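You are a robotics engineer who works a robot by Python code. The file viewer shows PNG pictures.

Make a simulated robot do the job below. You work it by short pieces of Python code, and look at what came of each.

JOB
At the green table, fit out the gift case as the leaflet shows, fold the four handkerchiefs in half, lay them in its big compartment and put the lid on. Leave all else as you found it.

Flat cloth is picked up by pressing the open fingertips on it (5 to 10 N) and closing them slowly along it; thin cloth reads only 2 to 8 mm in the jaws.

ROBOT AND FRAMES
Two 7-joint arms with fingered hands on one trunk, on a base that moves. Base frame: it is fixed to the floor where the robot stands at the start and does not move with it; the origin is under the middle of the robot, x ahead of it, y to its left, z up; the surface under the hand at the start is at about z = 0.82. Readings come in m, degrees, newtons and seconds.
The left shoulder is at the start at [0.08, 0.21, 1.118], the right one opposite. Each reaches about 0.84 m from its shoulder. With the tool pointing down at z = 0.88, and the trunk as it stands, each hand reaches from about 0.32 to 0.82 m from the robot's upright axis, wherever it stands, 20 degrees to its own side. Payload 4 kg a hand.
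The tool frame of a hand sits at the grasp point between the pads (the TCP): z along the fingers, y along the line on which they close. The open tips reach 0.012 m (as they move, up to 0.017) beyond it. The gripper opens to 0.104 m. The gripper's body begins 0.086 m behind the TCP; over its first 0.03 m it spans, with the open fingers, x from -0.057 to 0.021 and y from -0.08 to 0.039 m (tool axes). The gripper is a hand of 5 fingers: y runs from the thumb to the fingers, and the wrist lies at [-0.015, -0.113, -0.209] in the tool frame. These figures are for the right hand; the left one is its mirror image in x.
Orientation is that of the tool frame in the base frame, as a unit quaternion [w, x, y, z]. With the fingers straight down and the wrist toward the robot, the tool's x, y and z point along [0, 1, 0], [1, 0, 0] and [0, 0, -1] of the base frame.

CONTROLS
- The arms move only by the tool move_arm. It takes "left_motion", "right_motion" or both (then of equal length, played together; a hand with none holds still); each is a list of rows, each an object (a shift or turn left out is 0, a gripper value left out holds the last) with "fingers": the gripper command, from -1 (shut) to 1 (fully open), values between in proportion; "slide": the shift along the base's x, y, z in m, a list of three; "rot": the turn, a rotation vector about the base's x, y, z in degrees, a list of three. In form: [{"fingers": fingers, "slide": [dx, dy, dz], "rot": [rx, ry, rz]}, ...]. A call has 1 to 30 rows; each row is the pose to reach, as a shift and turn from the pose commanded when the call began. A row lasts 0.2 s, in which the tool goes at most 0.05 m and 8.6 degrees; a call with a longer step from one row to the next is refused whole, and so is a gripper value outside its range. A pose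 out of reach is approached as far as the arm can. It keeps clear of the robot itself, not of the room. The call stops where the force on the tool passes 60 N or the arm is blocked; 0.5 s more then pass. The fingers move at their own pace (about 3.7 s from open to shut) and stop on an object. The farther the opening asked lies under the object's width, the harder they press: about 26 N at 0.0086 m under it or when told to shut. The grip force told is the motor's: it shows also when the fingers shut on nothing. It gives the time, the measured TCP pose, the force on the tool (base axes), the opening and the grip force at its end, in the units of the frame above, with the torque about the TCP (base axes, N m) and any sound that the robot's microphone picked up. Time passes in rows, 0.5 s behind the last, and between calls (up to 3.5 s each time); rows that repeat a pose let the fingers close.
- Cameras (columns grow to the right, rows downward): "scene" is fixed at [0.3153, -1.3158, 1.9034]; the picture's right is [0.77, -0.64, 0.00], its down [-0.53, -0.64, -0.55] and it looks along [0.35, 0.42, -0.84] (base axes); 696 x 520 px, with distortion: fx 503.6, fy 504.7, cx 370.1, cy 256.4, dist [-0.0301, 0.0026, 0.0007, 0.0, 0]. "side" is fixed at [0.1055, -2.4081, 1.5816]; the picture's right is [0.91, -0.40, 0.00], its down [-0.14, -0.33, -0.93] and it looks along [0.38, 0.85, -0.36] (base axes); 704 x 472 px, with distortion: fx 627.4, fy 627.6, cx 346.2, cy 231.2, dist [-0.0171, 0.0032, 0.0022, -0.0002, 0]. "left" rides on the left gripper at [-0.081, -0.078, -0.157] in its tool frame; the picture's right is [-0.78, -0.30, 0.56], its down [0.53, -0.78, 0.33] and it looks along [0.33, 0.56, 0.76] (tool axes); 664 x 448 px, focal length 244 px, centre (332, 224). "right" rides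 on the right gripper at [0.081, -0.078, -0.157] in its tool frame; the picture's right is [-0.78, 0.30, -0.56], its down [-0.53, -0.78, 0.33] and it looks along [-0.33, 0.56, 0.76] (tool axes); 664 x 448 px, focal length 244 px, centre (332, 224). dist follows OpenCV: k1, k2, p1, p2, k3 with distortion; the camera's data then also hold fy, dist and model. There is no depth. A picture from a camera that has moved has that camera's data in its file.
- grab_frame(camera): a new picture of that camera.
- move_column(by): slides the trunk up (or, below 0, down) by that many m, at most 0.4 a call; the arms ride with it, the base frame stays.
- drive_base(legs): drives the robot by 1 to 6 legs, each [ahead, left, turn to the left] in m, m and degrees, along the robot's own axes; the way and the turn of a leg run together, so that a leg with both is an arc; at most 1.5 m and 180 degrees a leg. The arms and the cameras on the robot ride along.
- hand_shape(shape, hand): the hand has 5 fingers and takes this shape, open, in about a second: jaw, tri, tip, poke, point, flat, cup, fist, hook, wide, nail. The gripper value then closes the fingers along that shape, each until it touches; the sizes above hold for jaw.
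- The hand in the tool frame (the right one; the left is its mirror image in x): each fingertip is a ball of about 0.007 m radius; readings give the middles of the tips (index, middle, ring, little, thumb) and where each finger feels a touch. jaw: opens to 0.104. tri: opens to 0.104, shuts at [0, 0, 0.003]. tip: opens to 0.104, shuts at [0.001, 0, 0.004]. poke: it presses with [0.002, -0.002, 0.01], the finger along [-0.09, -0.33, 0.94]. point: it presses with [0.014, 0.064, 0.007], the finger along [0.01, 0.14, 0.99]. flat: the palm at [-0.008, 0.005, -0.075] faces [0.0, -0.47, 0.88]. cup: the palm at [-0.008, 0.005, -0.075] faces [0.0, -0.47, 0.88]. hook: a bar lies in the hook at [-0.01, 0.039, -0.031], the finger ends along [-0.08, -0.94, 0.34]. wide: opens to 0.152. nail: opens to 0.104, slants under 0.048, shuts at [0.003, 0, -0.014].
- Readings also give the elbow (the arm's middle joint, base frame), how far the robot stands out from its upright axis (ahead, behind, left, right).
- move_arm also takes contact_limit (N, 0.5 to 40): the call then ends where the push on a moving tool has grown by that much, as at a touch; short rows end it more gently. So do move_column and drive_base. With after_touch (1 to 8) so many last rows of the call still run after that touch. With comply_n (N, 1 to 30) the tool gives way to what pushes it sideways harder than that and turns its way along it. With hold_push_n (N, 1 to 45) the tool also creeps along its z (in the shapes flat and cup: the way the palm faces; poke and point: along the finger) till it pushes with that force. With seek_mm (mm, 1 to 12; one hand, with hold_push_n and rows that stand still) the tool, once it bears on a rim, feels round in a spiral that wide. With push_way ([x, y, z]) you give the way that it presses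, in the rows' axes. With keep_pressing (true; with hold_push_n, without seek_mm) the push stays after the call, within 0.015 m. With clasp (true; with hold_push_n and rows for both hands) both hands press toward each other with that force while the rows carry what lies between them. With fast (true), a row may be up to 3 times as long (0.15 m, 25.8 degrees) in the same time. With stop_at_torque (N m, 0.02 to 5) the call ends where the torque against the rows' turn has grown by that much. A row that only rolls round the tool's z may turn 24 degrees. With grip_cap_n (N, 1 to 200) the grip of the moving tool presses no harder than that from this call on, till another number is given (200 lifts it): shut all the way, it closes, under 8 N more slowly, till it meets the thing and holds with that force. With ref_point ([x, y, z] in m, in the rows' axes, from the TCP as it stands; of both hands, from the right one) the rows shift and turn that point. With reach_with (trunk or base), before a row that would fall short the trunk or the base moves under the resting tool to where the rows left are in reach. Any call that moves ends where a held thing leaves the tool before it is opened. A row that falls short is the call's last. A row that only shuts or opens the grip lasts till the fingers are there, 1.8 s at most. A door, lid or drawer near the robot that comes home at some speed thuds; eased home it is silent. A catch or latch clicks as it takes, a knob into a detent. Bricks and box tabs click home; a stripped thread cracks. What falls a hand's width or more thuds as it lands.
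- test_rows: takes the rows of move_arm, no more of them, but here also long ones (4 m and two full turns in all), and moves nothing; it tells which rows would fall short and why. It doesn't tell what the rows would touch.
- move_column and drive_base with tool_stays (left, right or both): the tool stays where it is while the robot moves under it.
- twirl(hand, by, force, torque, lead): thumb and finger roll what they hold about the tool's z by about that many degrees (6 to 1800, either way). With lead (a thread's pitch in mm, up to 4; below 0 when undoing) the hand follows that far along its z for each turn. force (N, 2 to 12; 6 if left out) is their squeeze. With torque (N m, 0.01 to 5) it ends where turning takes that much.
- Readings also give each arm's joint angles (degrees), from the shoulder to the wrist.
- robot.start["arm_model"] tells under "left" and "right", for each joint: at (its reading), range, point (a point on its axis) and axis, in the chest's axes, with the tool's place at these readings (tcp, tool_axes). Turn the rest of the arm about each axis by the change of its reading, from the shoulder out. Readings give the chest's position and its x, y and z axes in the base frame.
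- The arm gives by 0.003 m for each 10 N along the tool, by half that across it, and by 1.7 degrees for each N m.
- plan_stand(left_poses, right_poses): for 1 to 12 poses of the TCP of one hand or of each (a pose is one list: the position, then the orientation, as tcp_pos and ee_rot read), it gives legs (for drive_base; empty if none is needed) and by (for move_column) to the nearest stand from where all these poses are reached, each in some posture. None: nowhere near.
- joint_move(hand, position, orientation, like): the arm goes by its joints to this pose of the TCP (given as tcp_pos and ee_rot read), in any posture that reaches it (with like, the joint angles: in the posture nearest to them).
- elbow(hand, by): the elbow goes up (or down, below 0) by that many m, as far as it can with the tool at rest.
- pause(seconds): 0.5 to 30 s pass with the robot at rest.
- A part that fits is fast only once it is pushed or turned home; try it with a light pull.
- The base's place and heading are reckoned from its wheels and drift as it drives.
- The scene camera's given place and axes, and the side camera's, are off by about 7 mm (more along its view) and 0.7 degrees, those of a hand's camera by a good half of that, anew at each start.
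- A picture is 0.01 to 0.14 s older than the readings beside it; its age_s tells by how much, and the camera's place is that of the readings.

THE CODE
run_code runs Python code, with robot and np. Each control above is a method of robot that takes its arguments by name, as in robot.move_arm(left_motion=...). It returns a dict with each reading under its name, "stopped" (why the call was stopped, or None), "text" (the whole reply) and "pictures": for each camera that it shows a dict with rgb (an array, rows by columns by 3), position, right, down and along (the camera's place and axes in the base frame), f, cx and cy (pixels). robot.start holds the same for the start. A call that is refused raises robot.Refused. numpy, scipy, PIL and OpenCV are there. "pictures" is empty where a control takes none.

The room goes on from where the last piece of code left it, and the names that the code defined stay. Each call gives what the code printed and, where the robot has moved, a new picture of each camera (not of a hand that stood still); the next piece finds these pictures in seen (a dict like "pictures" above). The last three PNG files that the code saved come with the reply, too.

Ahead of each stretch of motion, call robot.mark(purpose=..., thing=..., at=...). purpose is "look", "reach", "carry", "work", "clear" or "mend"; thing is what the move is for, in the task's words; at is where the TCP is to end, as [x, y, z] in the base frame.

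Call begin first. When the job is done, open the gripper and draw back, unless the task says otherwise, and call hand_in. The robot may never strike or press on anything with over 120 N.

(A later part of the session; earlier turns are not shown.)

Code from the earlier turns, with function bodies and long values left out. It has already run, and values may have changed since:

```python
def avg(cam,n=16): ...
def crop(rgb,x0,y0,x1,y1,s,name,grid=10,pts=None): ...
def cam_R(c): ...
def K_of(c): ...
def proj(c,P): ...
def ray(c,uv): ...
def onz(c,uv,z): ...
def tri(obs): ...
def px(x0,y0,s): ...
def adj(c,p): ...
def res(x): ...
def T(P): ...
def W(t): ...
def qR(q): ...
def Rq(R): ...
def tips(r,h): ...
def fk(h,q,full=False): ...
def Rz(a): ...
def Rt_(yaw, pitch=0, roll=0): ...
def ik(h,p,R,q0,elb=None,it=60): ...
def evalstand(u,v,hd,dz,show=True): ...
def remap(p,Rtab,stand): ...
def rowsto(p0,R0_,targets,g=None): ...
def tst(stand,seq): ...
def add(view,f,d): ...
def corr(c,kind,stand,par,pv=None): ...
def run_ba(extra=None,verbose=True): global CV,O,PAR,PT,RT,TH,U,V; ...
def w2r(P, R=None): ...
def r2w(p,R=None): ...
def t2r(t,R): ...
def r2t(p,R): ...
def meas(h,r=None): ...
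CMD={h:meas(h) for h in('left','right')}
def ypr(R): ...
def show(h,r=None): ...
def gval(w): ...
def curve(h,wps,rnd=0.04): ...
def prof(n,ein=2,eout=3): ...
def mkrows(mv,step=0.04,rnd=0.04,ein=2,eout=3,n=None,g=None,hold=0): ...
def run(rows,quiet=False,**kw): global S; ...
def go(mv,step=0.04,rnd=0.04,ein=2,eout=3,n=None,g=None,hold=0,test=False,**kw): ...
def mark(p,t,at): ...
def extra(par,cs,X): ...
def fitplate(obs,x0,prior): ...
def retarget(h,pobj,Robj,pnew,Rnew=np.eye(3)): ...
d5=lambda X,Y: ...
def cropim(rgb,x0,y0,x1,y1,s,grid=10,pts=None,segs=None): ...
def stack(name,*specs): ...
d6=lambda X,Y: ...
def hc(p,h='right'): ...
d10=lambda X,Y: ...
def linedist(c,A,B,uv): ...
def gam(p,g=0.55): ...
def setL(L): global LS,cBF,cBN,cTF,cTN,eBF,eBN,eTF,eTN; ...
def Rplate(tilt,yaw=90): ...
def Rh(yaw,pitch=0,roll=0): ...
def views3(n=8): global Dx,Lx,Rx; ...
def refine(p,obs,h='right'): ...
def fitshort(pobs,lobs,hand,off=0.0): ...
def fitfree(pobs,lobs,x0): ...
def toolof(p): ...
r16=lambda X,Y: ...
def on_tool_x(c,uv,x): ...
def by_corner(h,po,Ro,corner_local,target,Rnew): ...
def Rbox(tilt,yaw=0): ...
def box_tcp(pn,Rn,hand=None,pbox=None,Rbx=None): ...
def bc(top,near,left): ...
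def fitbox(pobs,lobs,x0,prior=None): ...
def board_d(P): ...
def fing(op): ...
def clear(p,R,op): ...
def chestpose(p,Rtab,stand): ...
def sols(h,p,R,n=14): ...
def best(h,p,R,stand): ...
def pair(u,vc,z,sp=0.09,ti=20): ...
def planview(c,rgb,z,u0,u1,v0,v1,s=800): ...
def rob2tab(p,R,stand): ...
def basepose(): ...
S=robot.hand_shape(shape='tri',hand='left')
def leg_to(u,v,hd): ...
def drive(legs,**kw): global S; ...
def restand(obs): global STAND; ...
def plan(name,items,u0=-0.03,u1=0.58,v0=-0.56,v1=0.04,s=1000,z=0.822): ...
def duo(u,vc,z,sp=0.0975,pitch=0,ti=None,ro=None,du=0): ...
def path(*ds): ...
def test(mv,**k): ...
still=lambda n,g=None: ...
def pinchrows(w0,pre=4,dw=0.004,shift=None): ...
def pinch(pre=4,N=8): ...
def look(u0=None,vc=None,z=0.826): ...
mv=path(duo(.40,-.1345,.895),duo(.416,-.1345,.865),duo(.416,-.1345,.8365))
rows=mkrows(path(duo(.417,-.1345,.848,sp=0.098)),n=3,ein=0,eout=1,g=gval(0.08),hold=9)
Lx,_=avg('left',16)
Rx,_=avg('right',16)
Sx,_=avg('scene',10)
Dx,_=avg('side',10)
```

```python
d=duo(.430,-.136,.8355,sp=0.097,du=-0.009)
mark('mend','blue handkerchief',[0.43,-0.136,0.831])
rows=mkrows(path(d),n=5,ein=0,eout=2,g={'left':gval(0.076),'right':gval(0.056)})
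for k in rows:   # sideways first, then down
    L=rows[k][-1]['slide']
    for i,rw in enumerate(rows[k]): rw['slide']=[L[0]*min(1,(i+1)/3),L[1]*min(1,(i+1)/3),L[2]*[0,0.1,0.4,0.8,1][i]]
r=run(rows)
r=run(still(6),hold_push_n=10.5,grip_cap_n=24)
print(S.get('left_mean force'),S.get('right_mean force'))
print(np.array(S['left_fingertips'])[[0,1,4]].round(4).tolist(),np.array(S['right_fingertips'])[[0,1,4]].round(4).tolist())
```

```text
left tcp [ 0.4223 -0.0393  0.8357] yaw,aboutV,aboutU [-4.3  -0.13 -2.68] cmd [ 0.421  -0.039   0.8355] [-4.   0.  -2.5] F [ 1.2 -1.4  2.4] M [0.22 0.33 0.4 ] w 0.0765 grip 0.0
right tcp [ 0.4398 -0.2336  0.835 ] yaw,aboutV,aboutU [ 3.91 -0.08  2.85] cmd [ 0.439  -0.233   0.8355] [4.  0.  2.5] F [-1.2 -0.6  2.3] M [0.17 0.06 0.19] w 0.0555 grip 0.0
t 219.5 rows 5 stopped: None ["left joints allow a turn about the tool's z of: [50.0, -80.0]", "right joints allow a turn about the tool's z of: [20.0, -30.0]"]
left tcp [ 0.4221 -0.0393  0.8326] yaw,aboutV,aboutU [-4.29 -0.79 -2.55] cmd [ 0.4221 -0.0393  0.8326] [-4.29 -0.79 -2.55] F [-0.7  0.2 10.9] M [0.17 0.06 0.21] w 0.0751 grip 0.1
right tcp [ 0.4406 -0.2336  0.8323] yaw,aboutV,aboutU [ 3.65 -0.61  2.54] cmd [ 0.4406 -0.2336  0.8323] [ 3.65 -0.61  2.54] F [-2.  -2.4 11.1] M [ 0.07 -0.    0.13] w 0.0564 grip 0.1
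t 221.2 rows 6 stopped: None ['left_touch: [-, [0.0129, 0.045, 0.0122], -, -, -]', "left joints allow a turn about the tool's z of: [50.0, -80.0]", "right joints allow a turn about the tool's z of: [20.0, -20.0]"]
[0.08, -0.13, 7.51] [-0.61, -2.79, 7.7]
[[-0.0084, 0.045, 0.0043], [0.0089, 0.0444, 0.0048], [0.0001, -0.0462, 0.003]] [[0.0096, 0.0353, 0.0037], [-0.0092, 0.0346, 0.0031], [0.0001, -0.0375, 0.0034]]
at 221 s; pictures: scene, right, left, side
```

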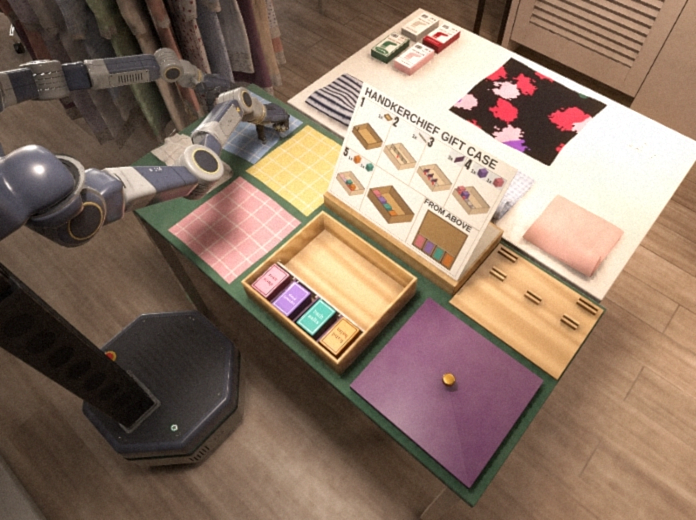

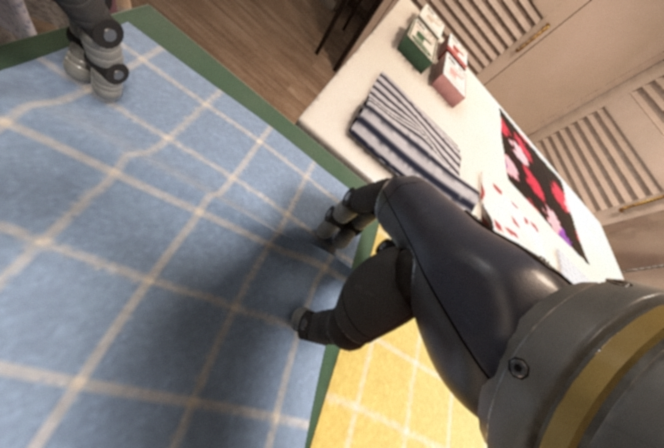

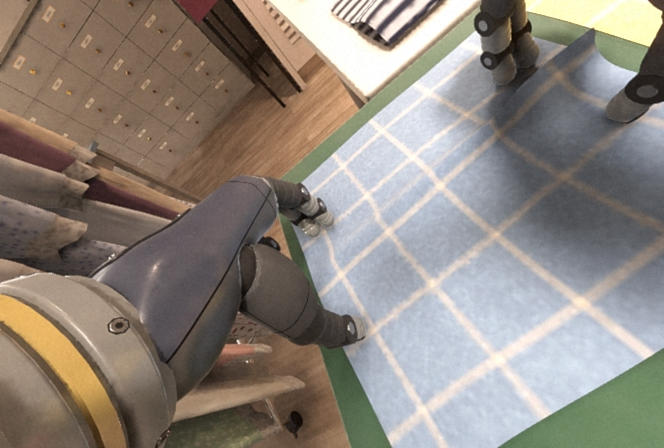

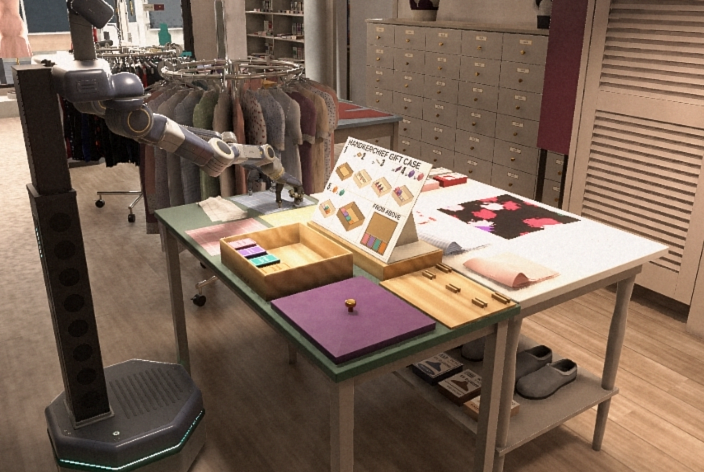

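```python
mark('work','blue handkerchief',[0.43,-0.136,0.831])
rows=[{'slide':[0.,0.,0.],'fingers':-1}]*2
r=run({'left_motion':rows,'right_motion':rows},hold_push_n=10,grip_cap_n=24)
print(np.array(S['left_fingertips'])[[0,1,4]].round(4).tolist(),np.array(S['right_fingertips'])[[0,1,4]].round(4).tolist())
look(0.26,-0.135,z=0.822)
```

```text
left tcp [ 0.424  -0.0389  0.8333] yaw,aboutV,aboutU [-4.21 -0.62 -2.7 ] cmd [ 0.424  -0.0389  0.8333] [-4.21 -0.62 -2.7 ] F [ 1.2 -1.1  2. ] M [0.17 0.36 0.13] w 0.0423 grip 3.2
right tcp [ 0.4418 -0.233   0.8319] yaw,aboutV,aboutU [ 3.91 -0.28  2.42] cmd [ 0.4418 -0.233   0.8319] [ 3.91 -0.28  2.42] F [-0.1 -2.6  4.7] M [0.34 0.08 0.25] w 0.0011 grip 0.1
t 224.2 rows 2 stopped: stopped in row 1 (right hand): the held thing left the tool; the commanded pose is now the measured one ["left joints allow a turn about the tool's z of: [50.0, -80.0]", "right joints allow a turn about the tool's z of: [20.0, -30.0]", 'stopped in row 1 (right hand): the held thing left the tool; the commanded pose is now the measured one']
[[-0.0087, 0.0031, 0.0023], [0.0094, 0.0404, 0.0038], [0.0, -0.0355, 0.0033]] [[0.0085, -0.0013, 0.0032], [-0.0097, 0.0141, 0.0029], [-0.0019, -0.0077, 0.0012]]
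at 226 s; pictures: scene, right, left, side, a.png, c.png
```

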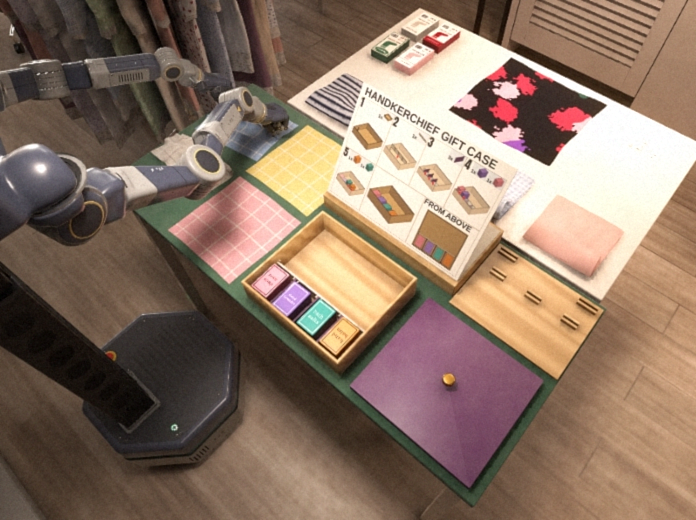

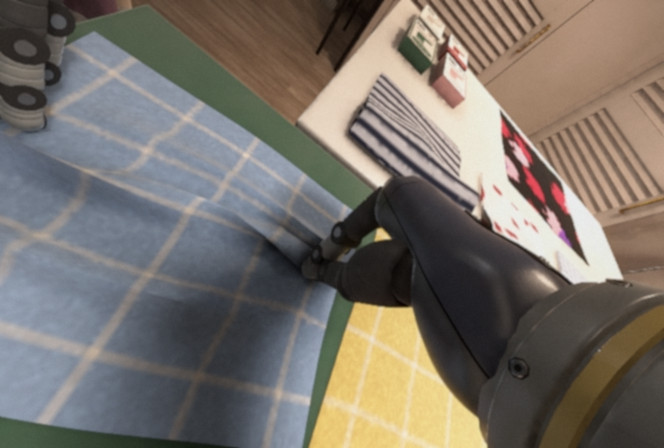

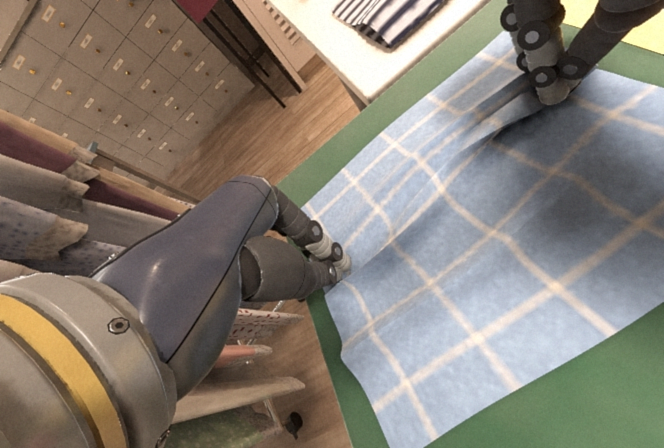

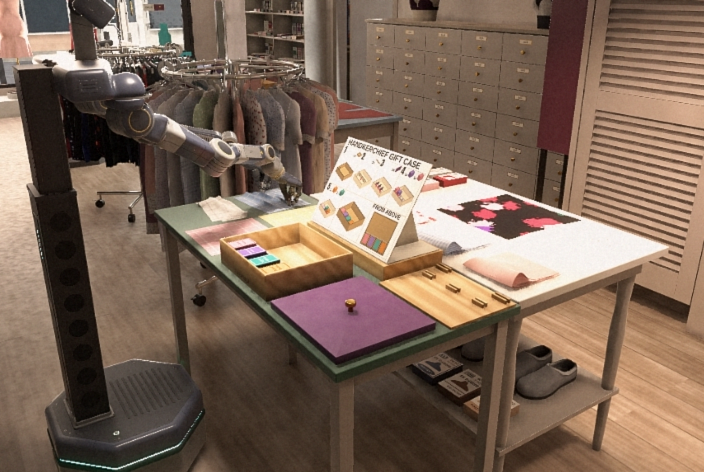

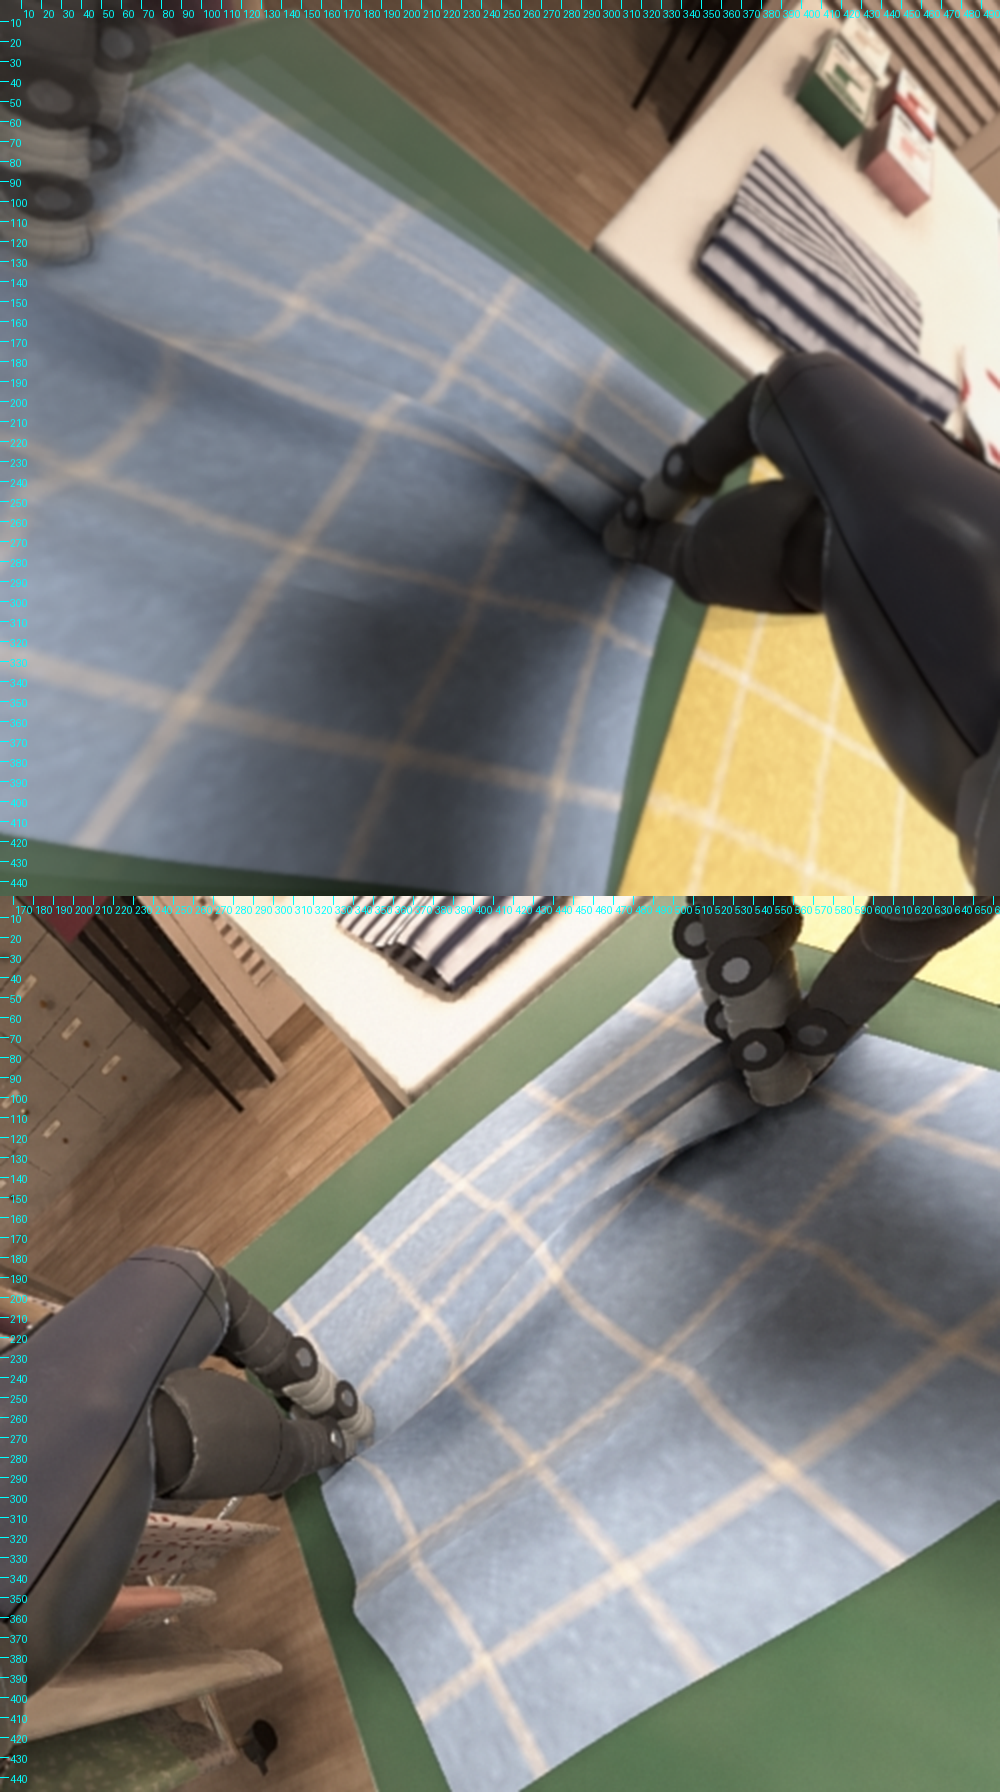

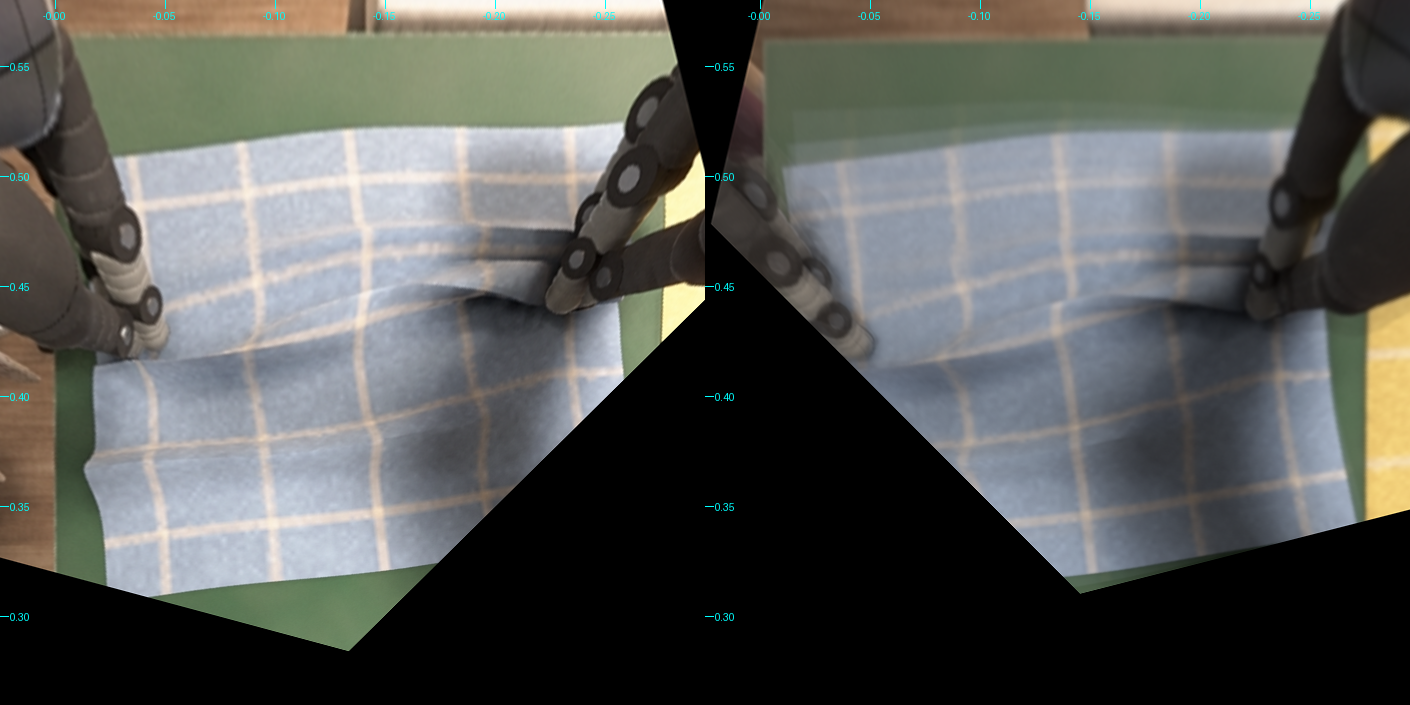

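```python
Rx,r1=avg('right',10); Lx,r2=avg('left',10)
print(r2['text'])
stack('a.png',(gam(Rx,0.7),0,20,200,180,5),(gam(Rx,0.55),240,200,400,340,6))
stack('b.png',(gam(Lx,0.9),464,0,664,160,5),(gam(Lx,1.0),260,200,420,340,6))
```

```text
taken
at 226 s; pictures: a.png, b.png
```

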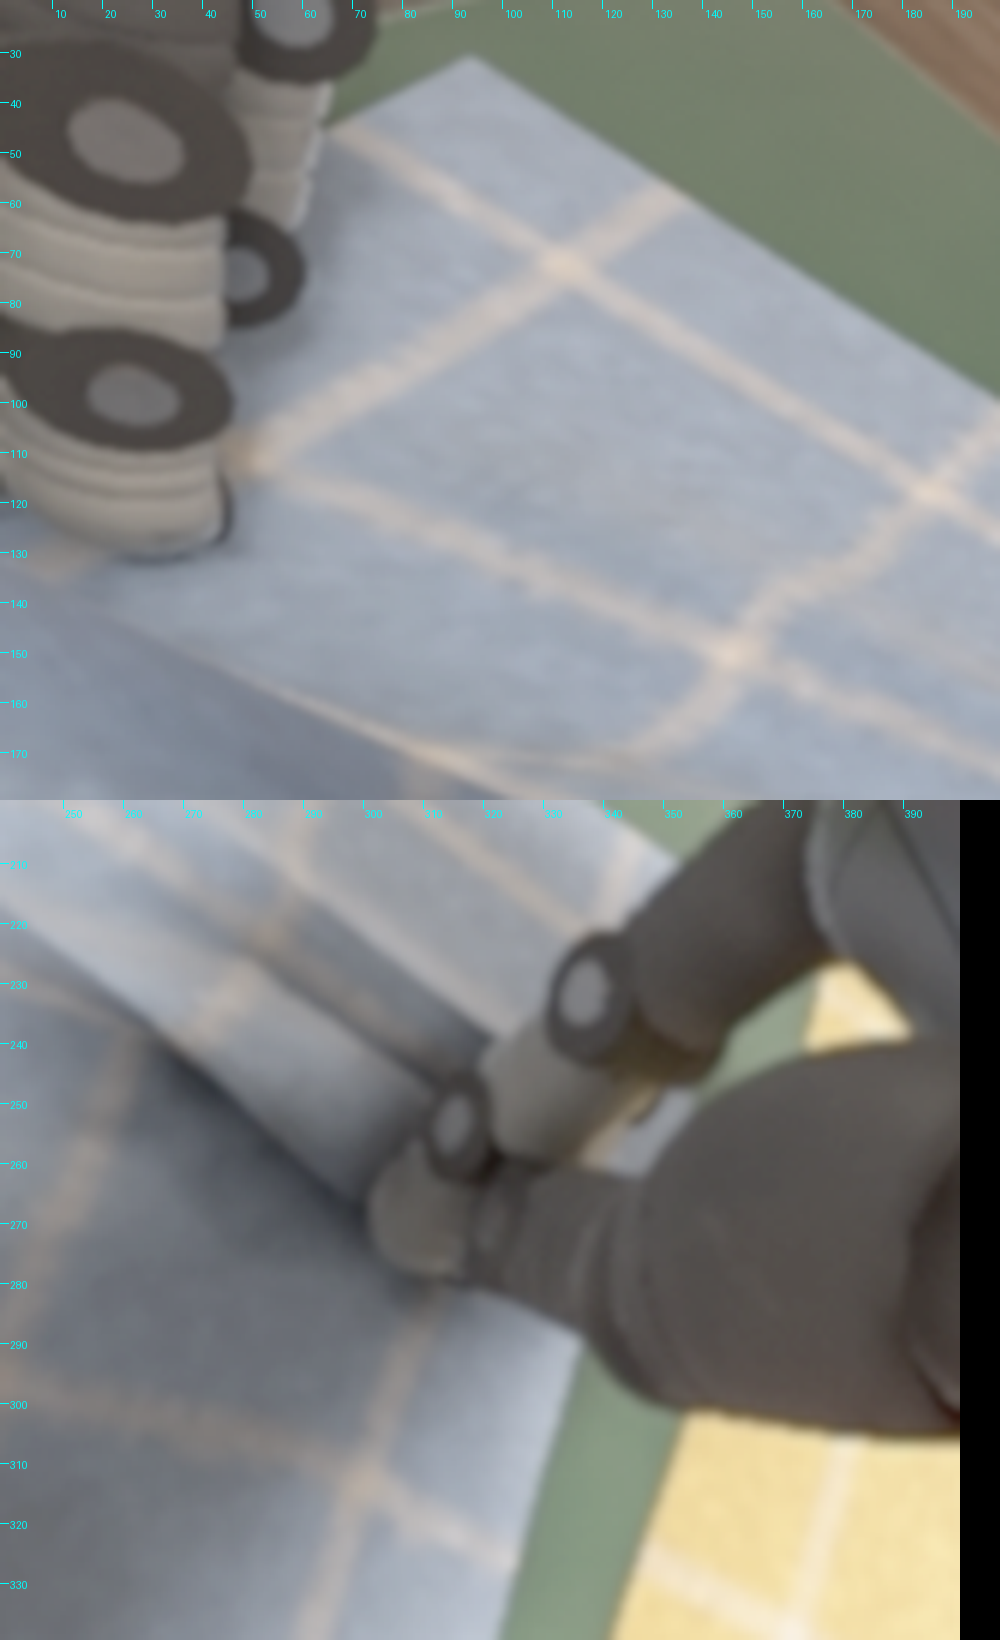

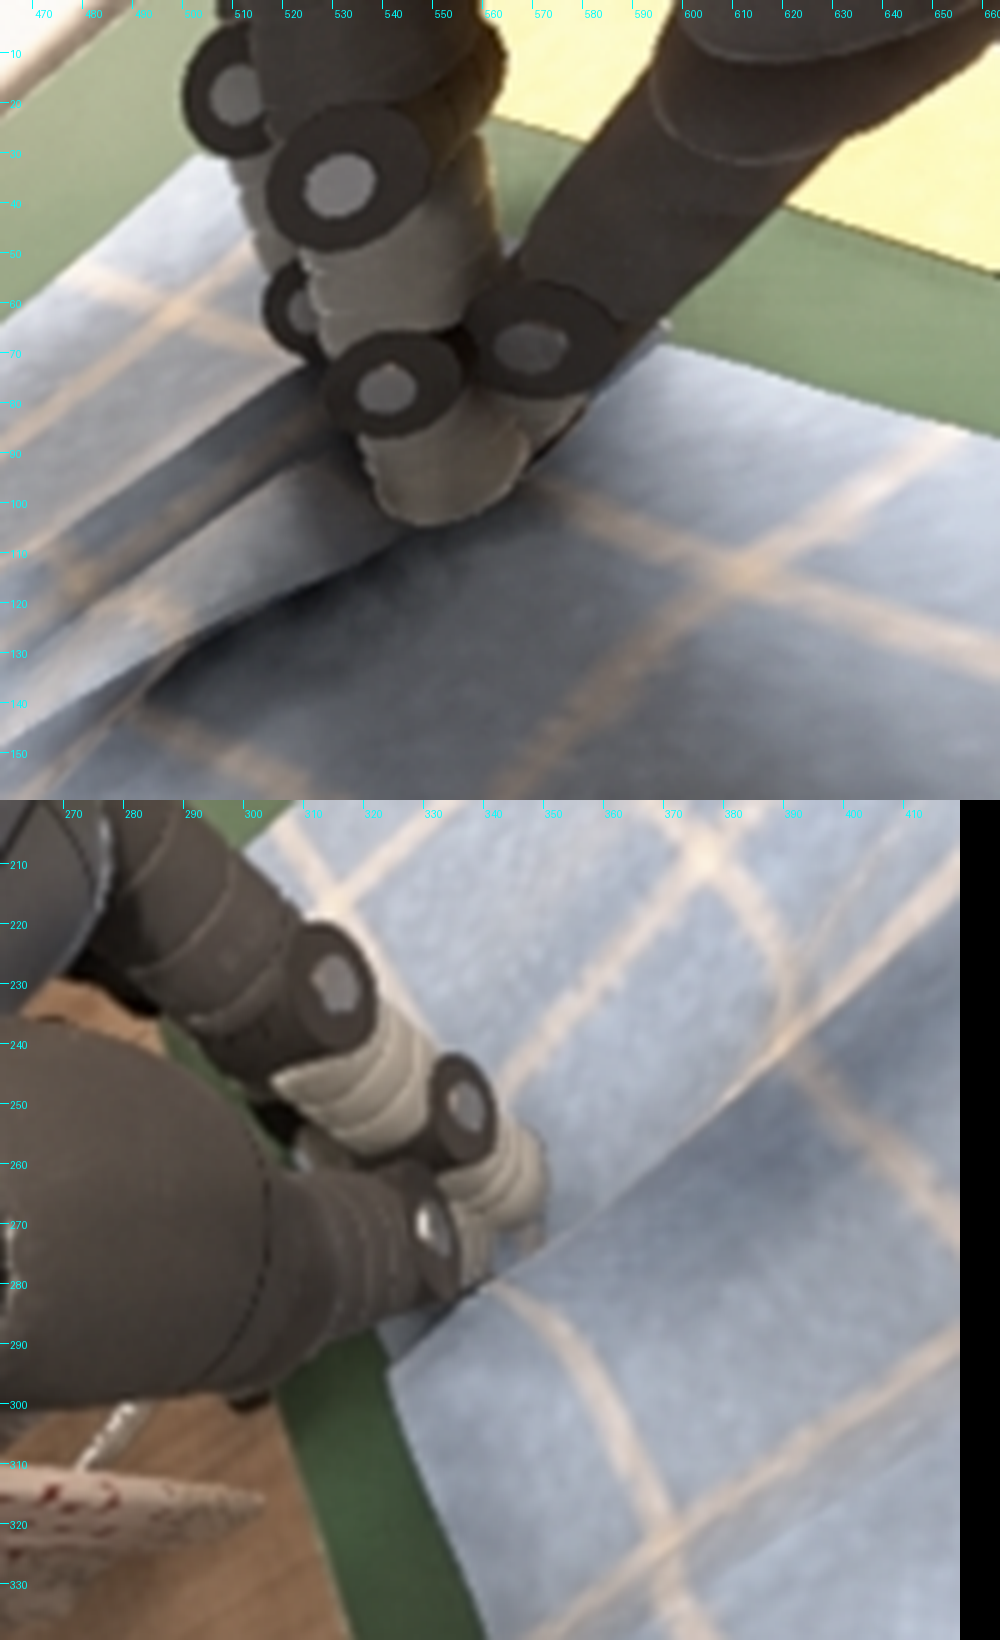

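```python
mark('mend','blue handkerchief',[0.43,-0.136,0.857])
pl,Rl=r2t(*CMD['left']); pr,Rr=r2t(*CMD['right'])
r=go({'left':[(pl+[0,0,0.025],Rh(-4,0,-2.5))],'right':[(pr+[0,0,0.025],Rh(4,0,2.5))]},step=0.01,ein=1,eout=1)
print(np.array(S['left_fingertips'])[[0,1,4]].round(4).tolist(),np.array(S['right_fingertips'])[[0,1,4]].round(4).tolist())
look(0.26,-0.135,z=0.822)
```

```text
left tcp [ 0.424  -0.0387  0.8575] yaw,aboutV,aboutU [-4.14 -0.22 -2.44] cmd [ 0.424  -0.0389  0.8583] [-4.   0.  -2.5] F [ 0.6 -1.   0.9] M [0.1  0.2  0.08] w 0.0 grip 2.8
right tcp [ 0.441  -0.2331  0.8552] yaw,aboutV,aboutU [ 3.91 -0.2   2.51] cmd [ 0.4418 -0.233   0.8569] [4.  0.  2.5] F [-0.5 -1.8  0.9] M [0.26 0.12 0.21] w 0.0 grip 23.9
t 227.6 rows 4 stopped: None ["left joints allow a turn about the tool's z of: [50.0, -80.0]", "right joints allow a turn about the tool's z of: [30.0, -40.0]"]
[[-0.0083, -0.0008, 0.002], [0.0086, 0.0064, 0.0051], [0.0018, -0.0007, 0.0017]] [[0.0082, -0.0018, 0.0018], [-0.0058, 0.011, 0.004], [-0.0009, -0.0004, 0.0023]]
at 228 s; pictures: scene, right, left, side, a.png, c.png
```

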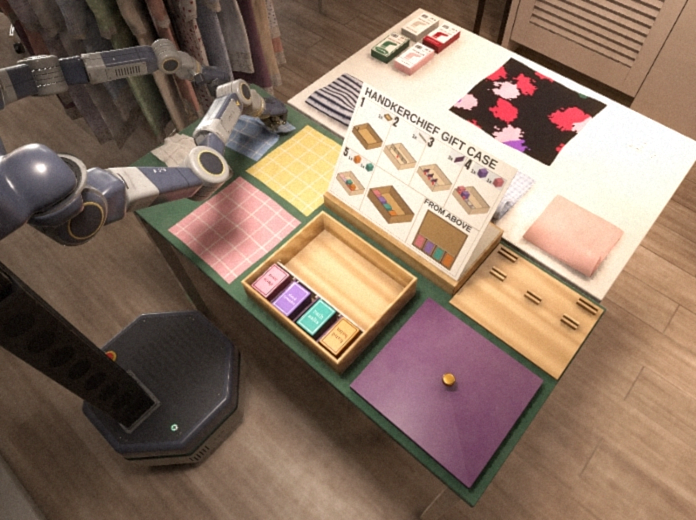

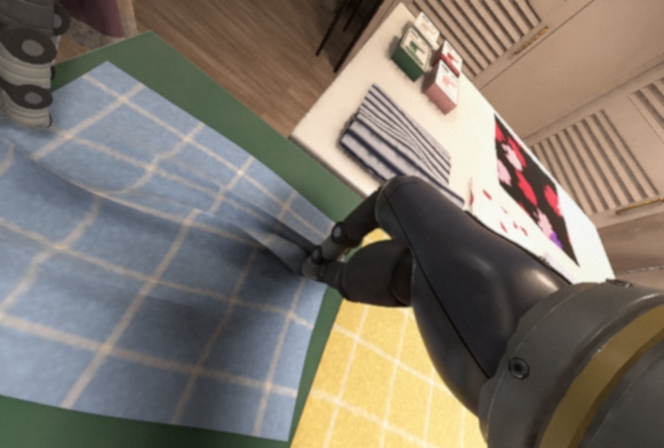

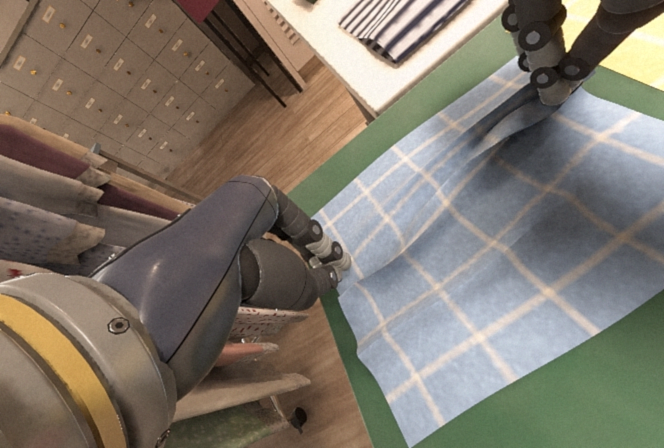

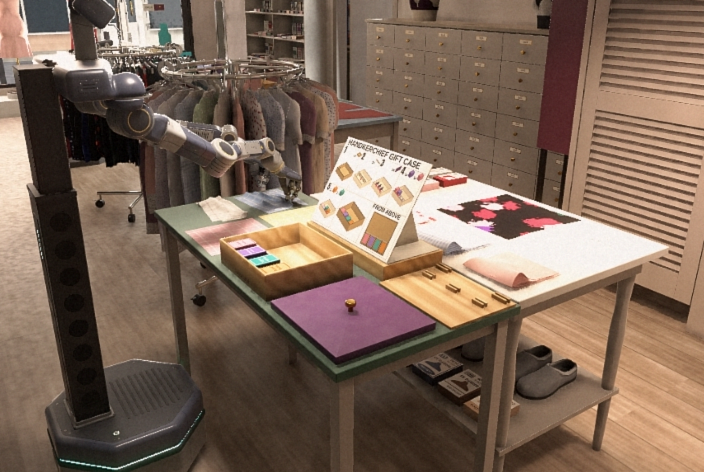

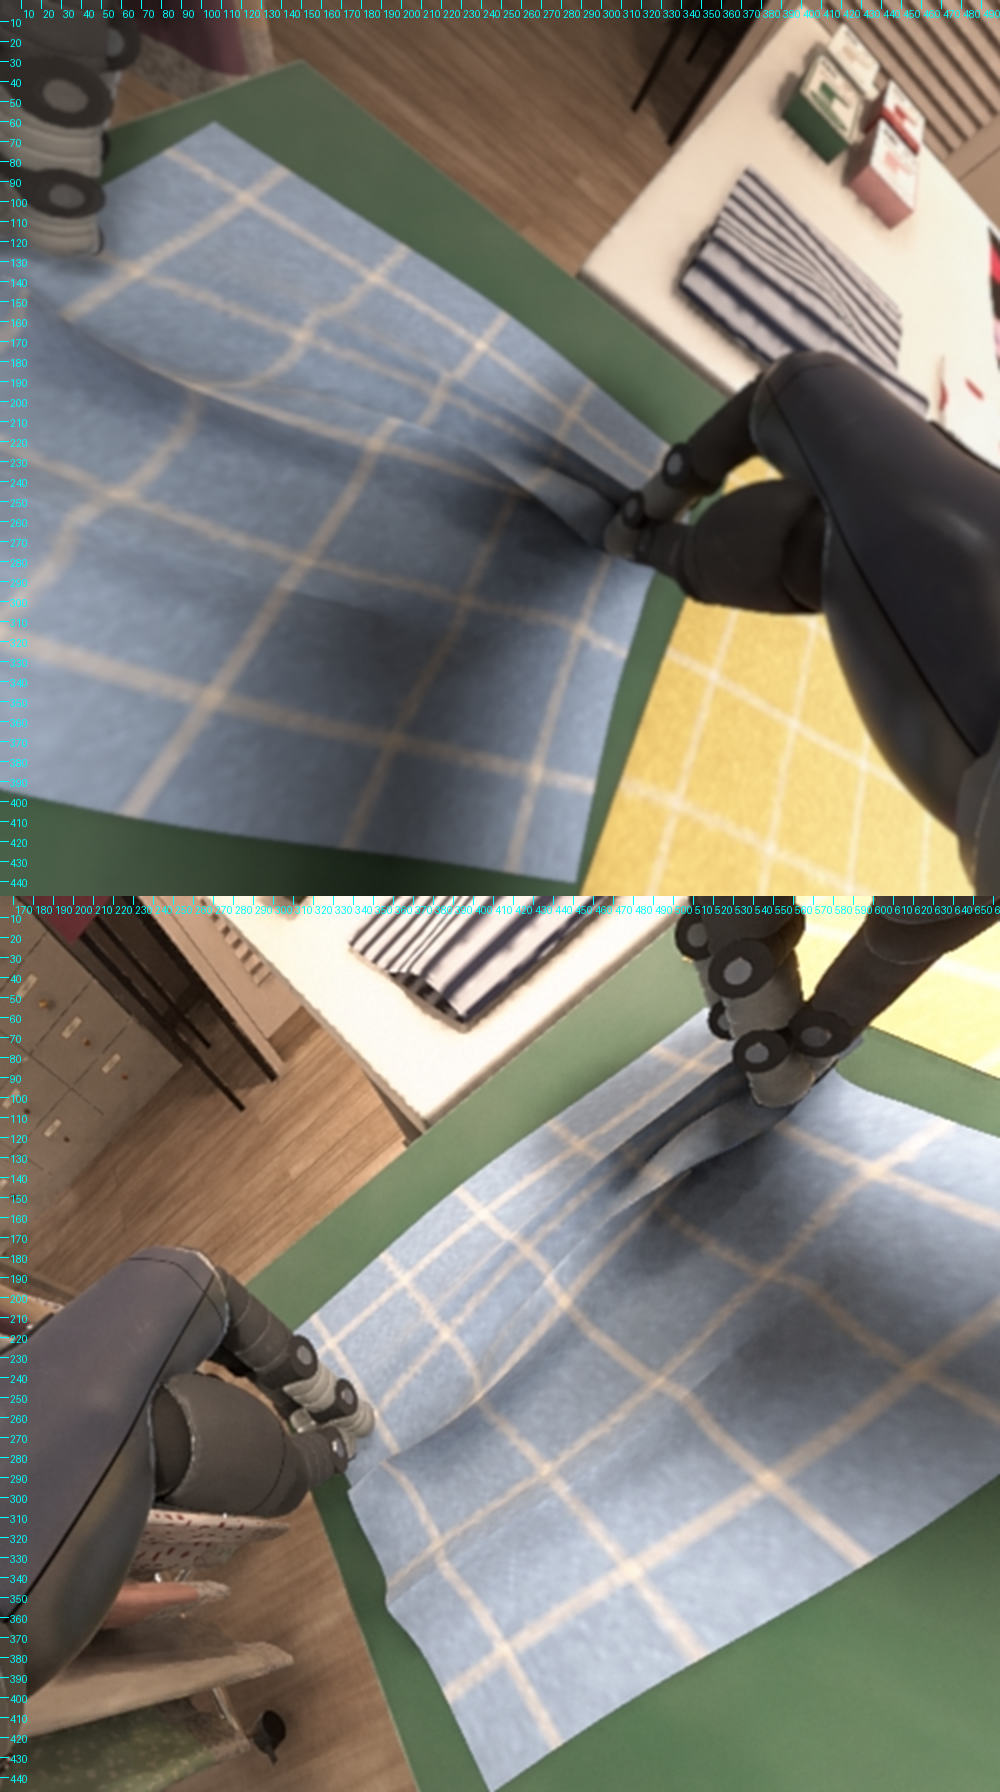

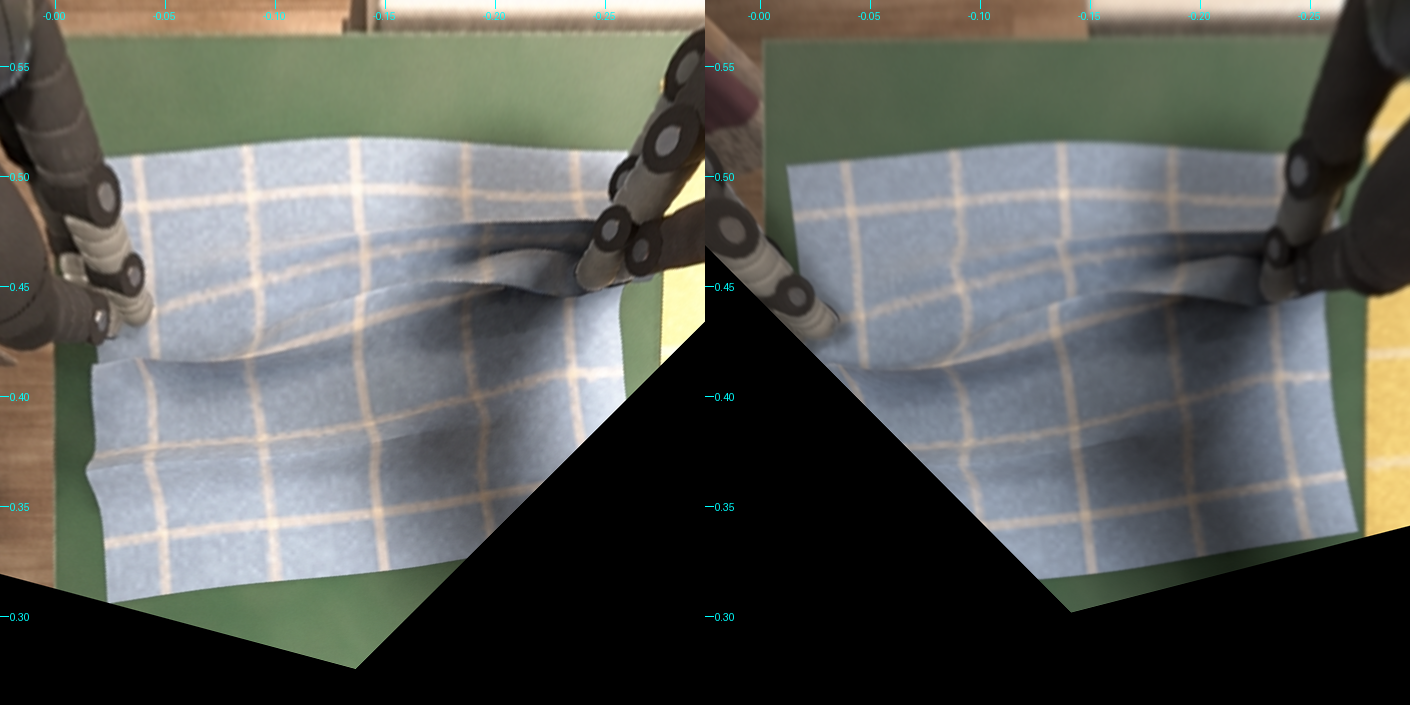

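```python
mark('mend','blue handkerchief',[0.44,-0.233,0.833])
r=go({'right':[([0.440,-0.233,0.8335],Rh(4,0,1.5))]},step=0.01,ein=1,eout=2)
r=run({'right_motion':[{'fingers':gval(0.074)}]*2})
print(np.array(S['right_fingertips'])[[0,1,4]].round(4).tolist())
S=robot.hand_shape(shape='tip',hand='left'); print(S['time'],np.array(S['left_fingertips']).round(4).tolist(),S['left_gripper_width'])
look(0.26,-0.135,z=0.822)
```

```text
right tcp [ 0.4394 -0.2323  0.8332] yaw,aboutV,aboutU [ 3.98 -0.2   1.77] cmd [ 0.44   -0.233   0.8335] [4.  0.  1.5] F [ 0.4 -2.3  4.8] M [0.41 0.01 0.38] w 0.0 grip 23.5
t 229.4 rows 4 stopped: None ["right joints allow a turn about the tool's z of: [20.0, -30.0]"]
right tcp [ 0.4388 -0.2326  0.8319] yaw,aboutV,aboutU [ 3.82 -0.11  1.7 ] cmd [ 0.44   -0.233   0.8335] [4.  0.  1.5] F [-2.4 -1.   3.7] M [ 0.26 -0.08  0.21] w 0.0745 grip 0.2
t 230.7 rows 2 stopped: None ["right joints allow a turn about the tool's z of: [20.0, -30.0]"]
[[0.008, 0.0447, 0.0036], [-0.0091, 0.0458, 0.0029], [0.0, -0.0457, 0.0029]]
231.6 [[-0.0034, 0.0554, 0.0036], [0.0088, -0.0037, -0.045], [0.0249, -0.0057, -0.0576], [0.0373, -0.0071, -0.0644], [0.0007, -0.0595, 0.0012]] 0.0953
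at 232 s; pictures: scene, right, left, side, a.png, c.png
```

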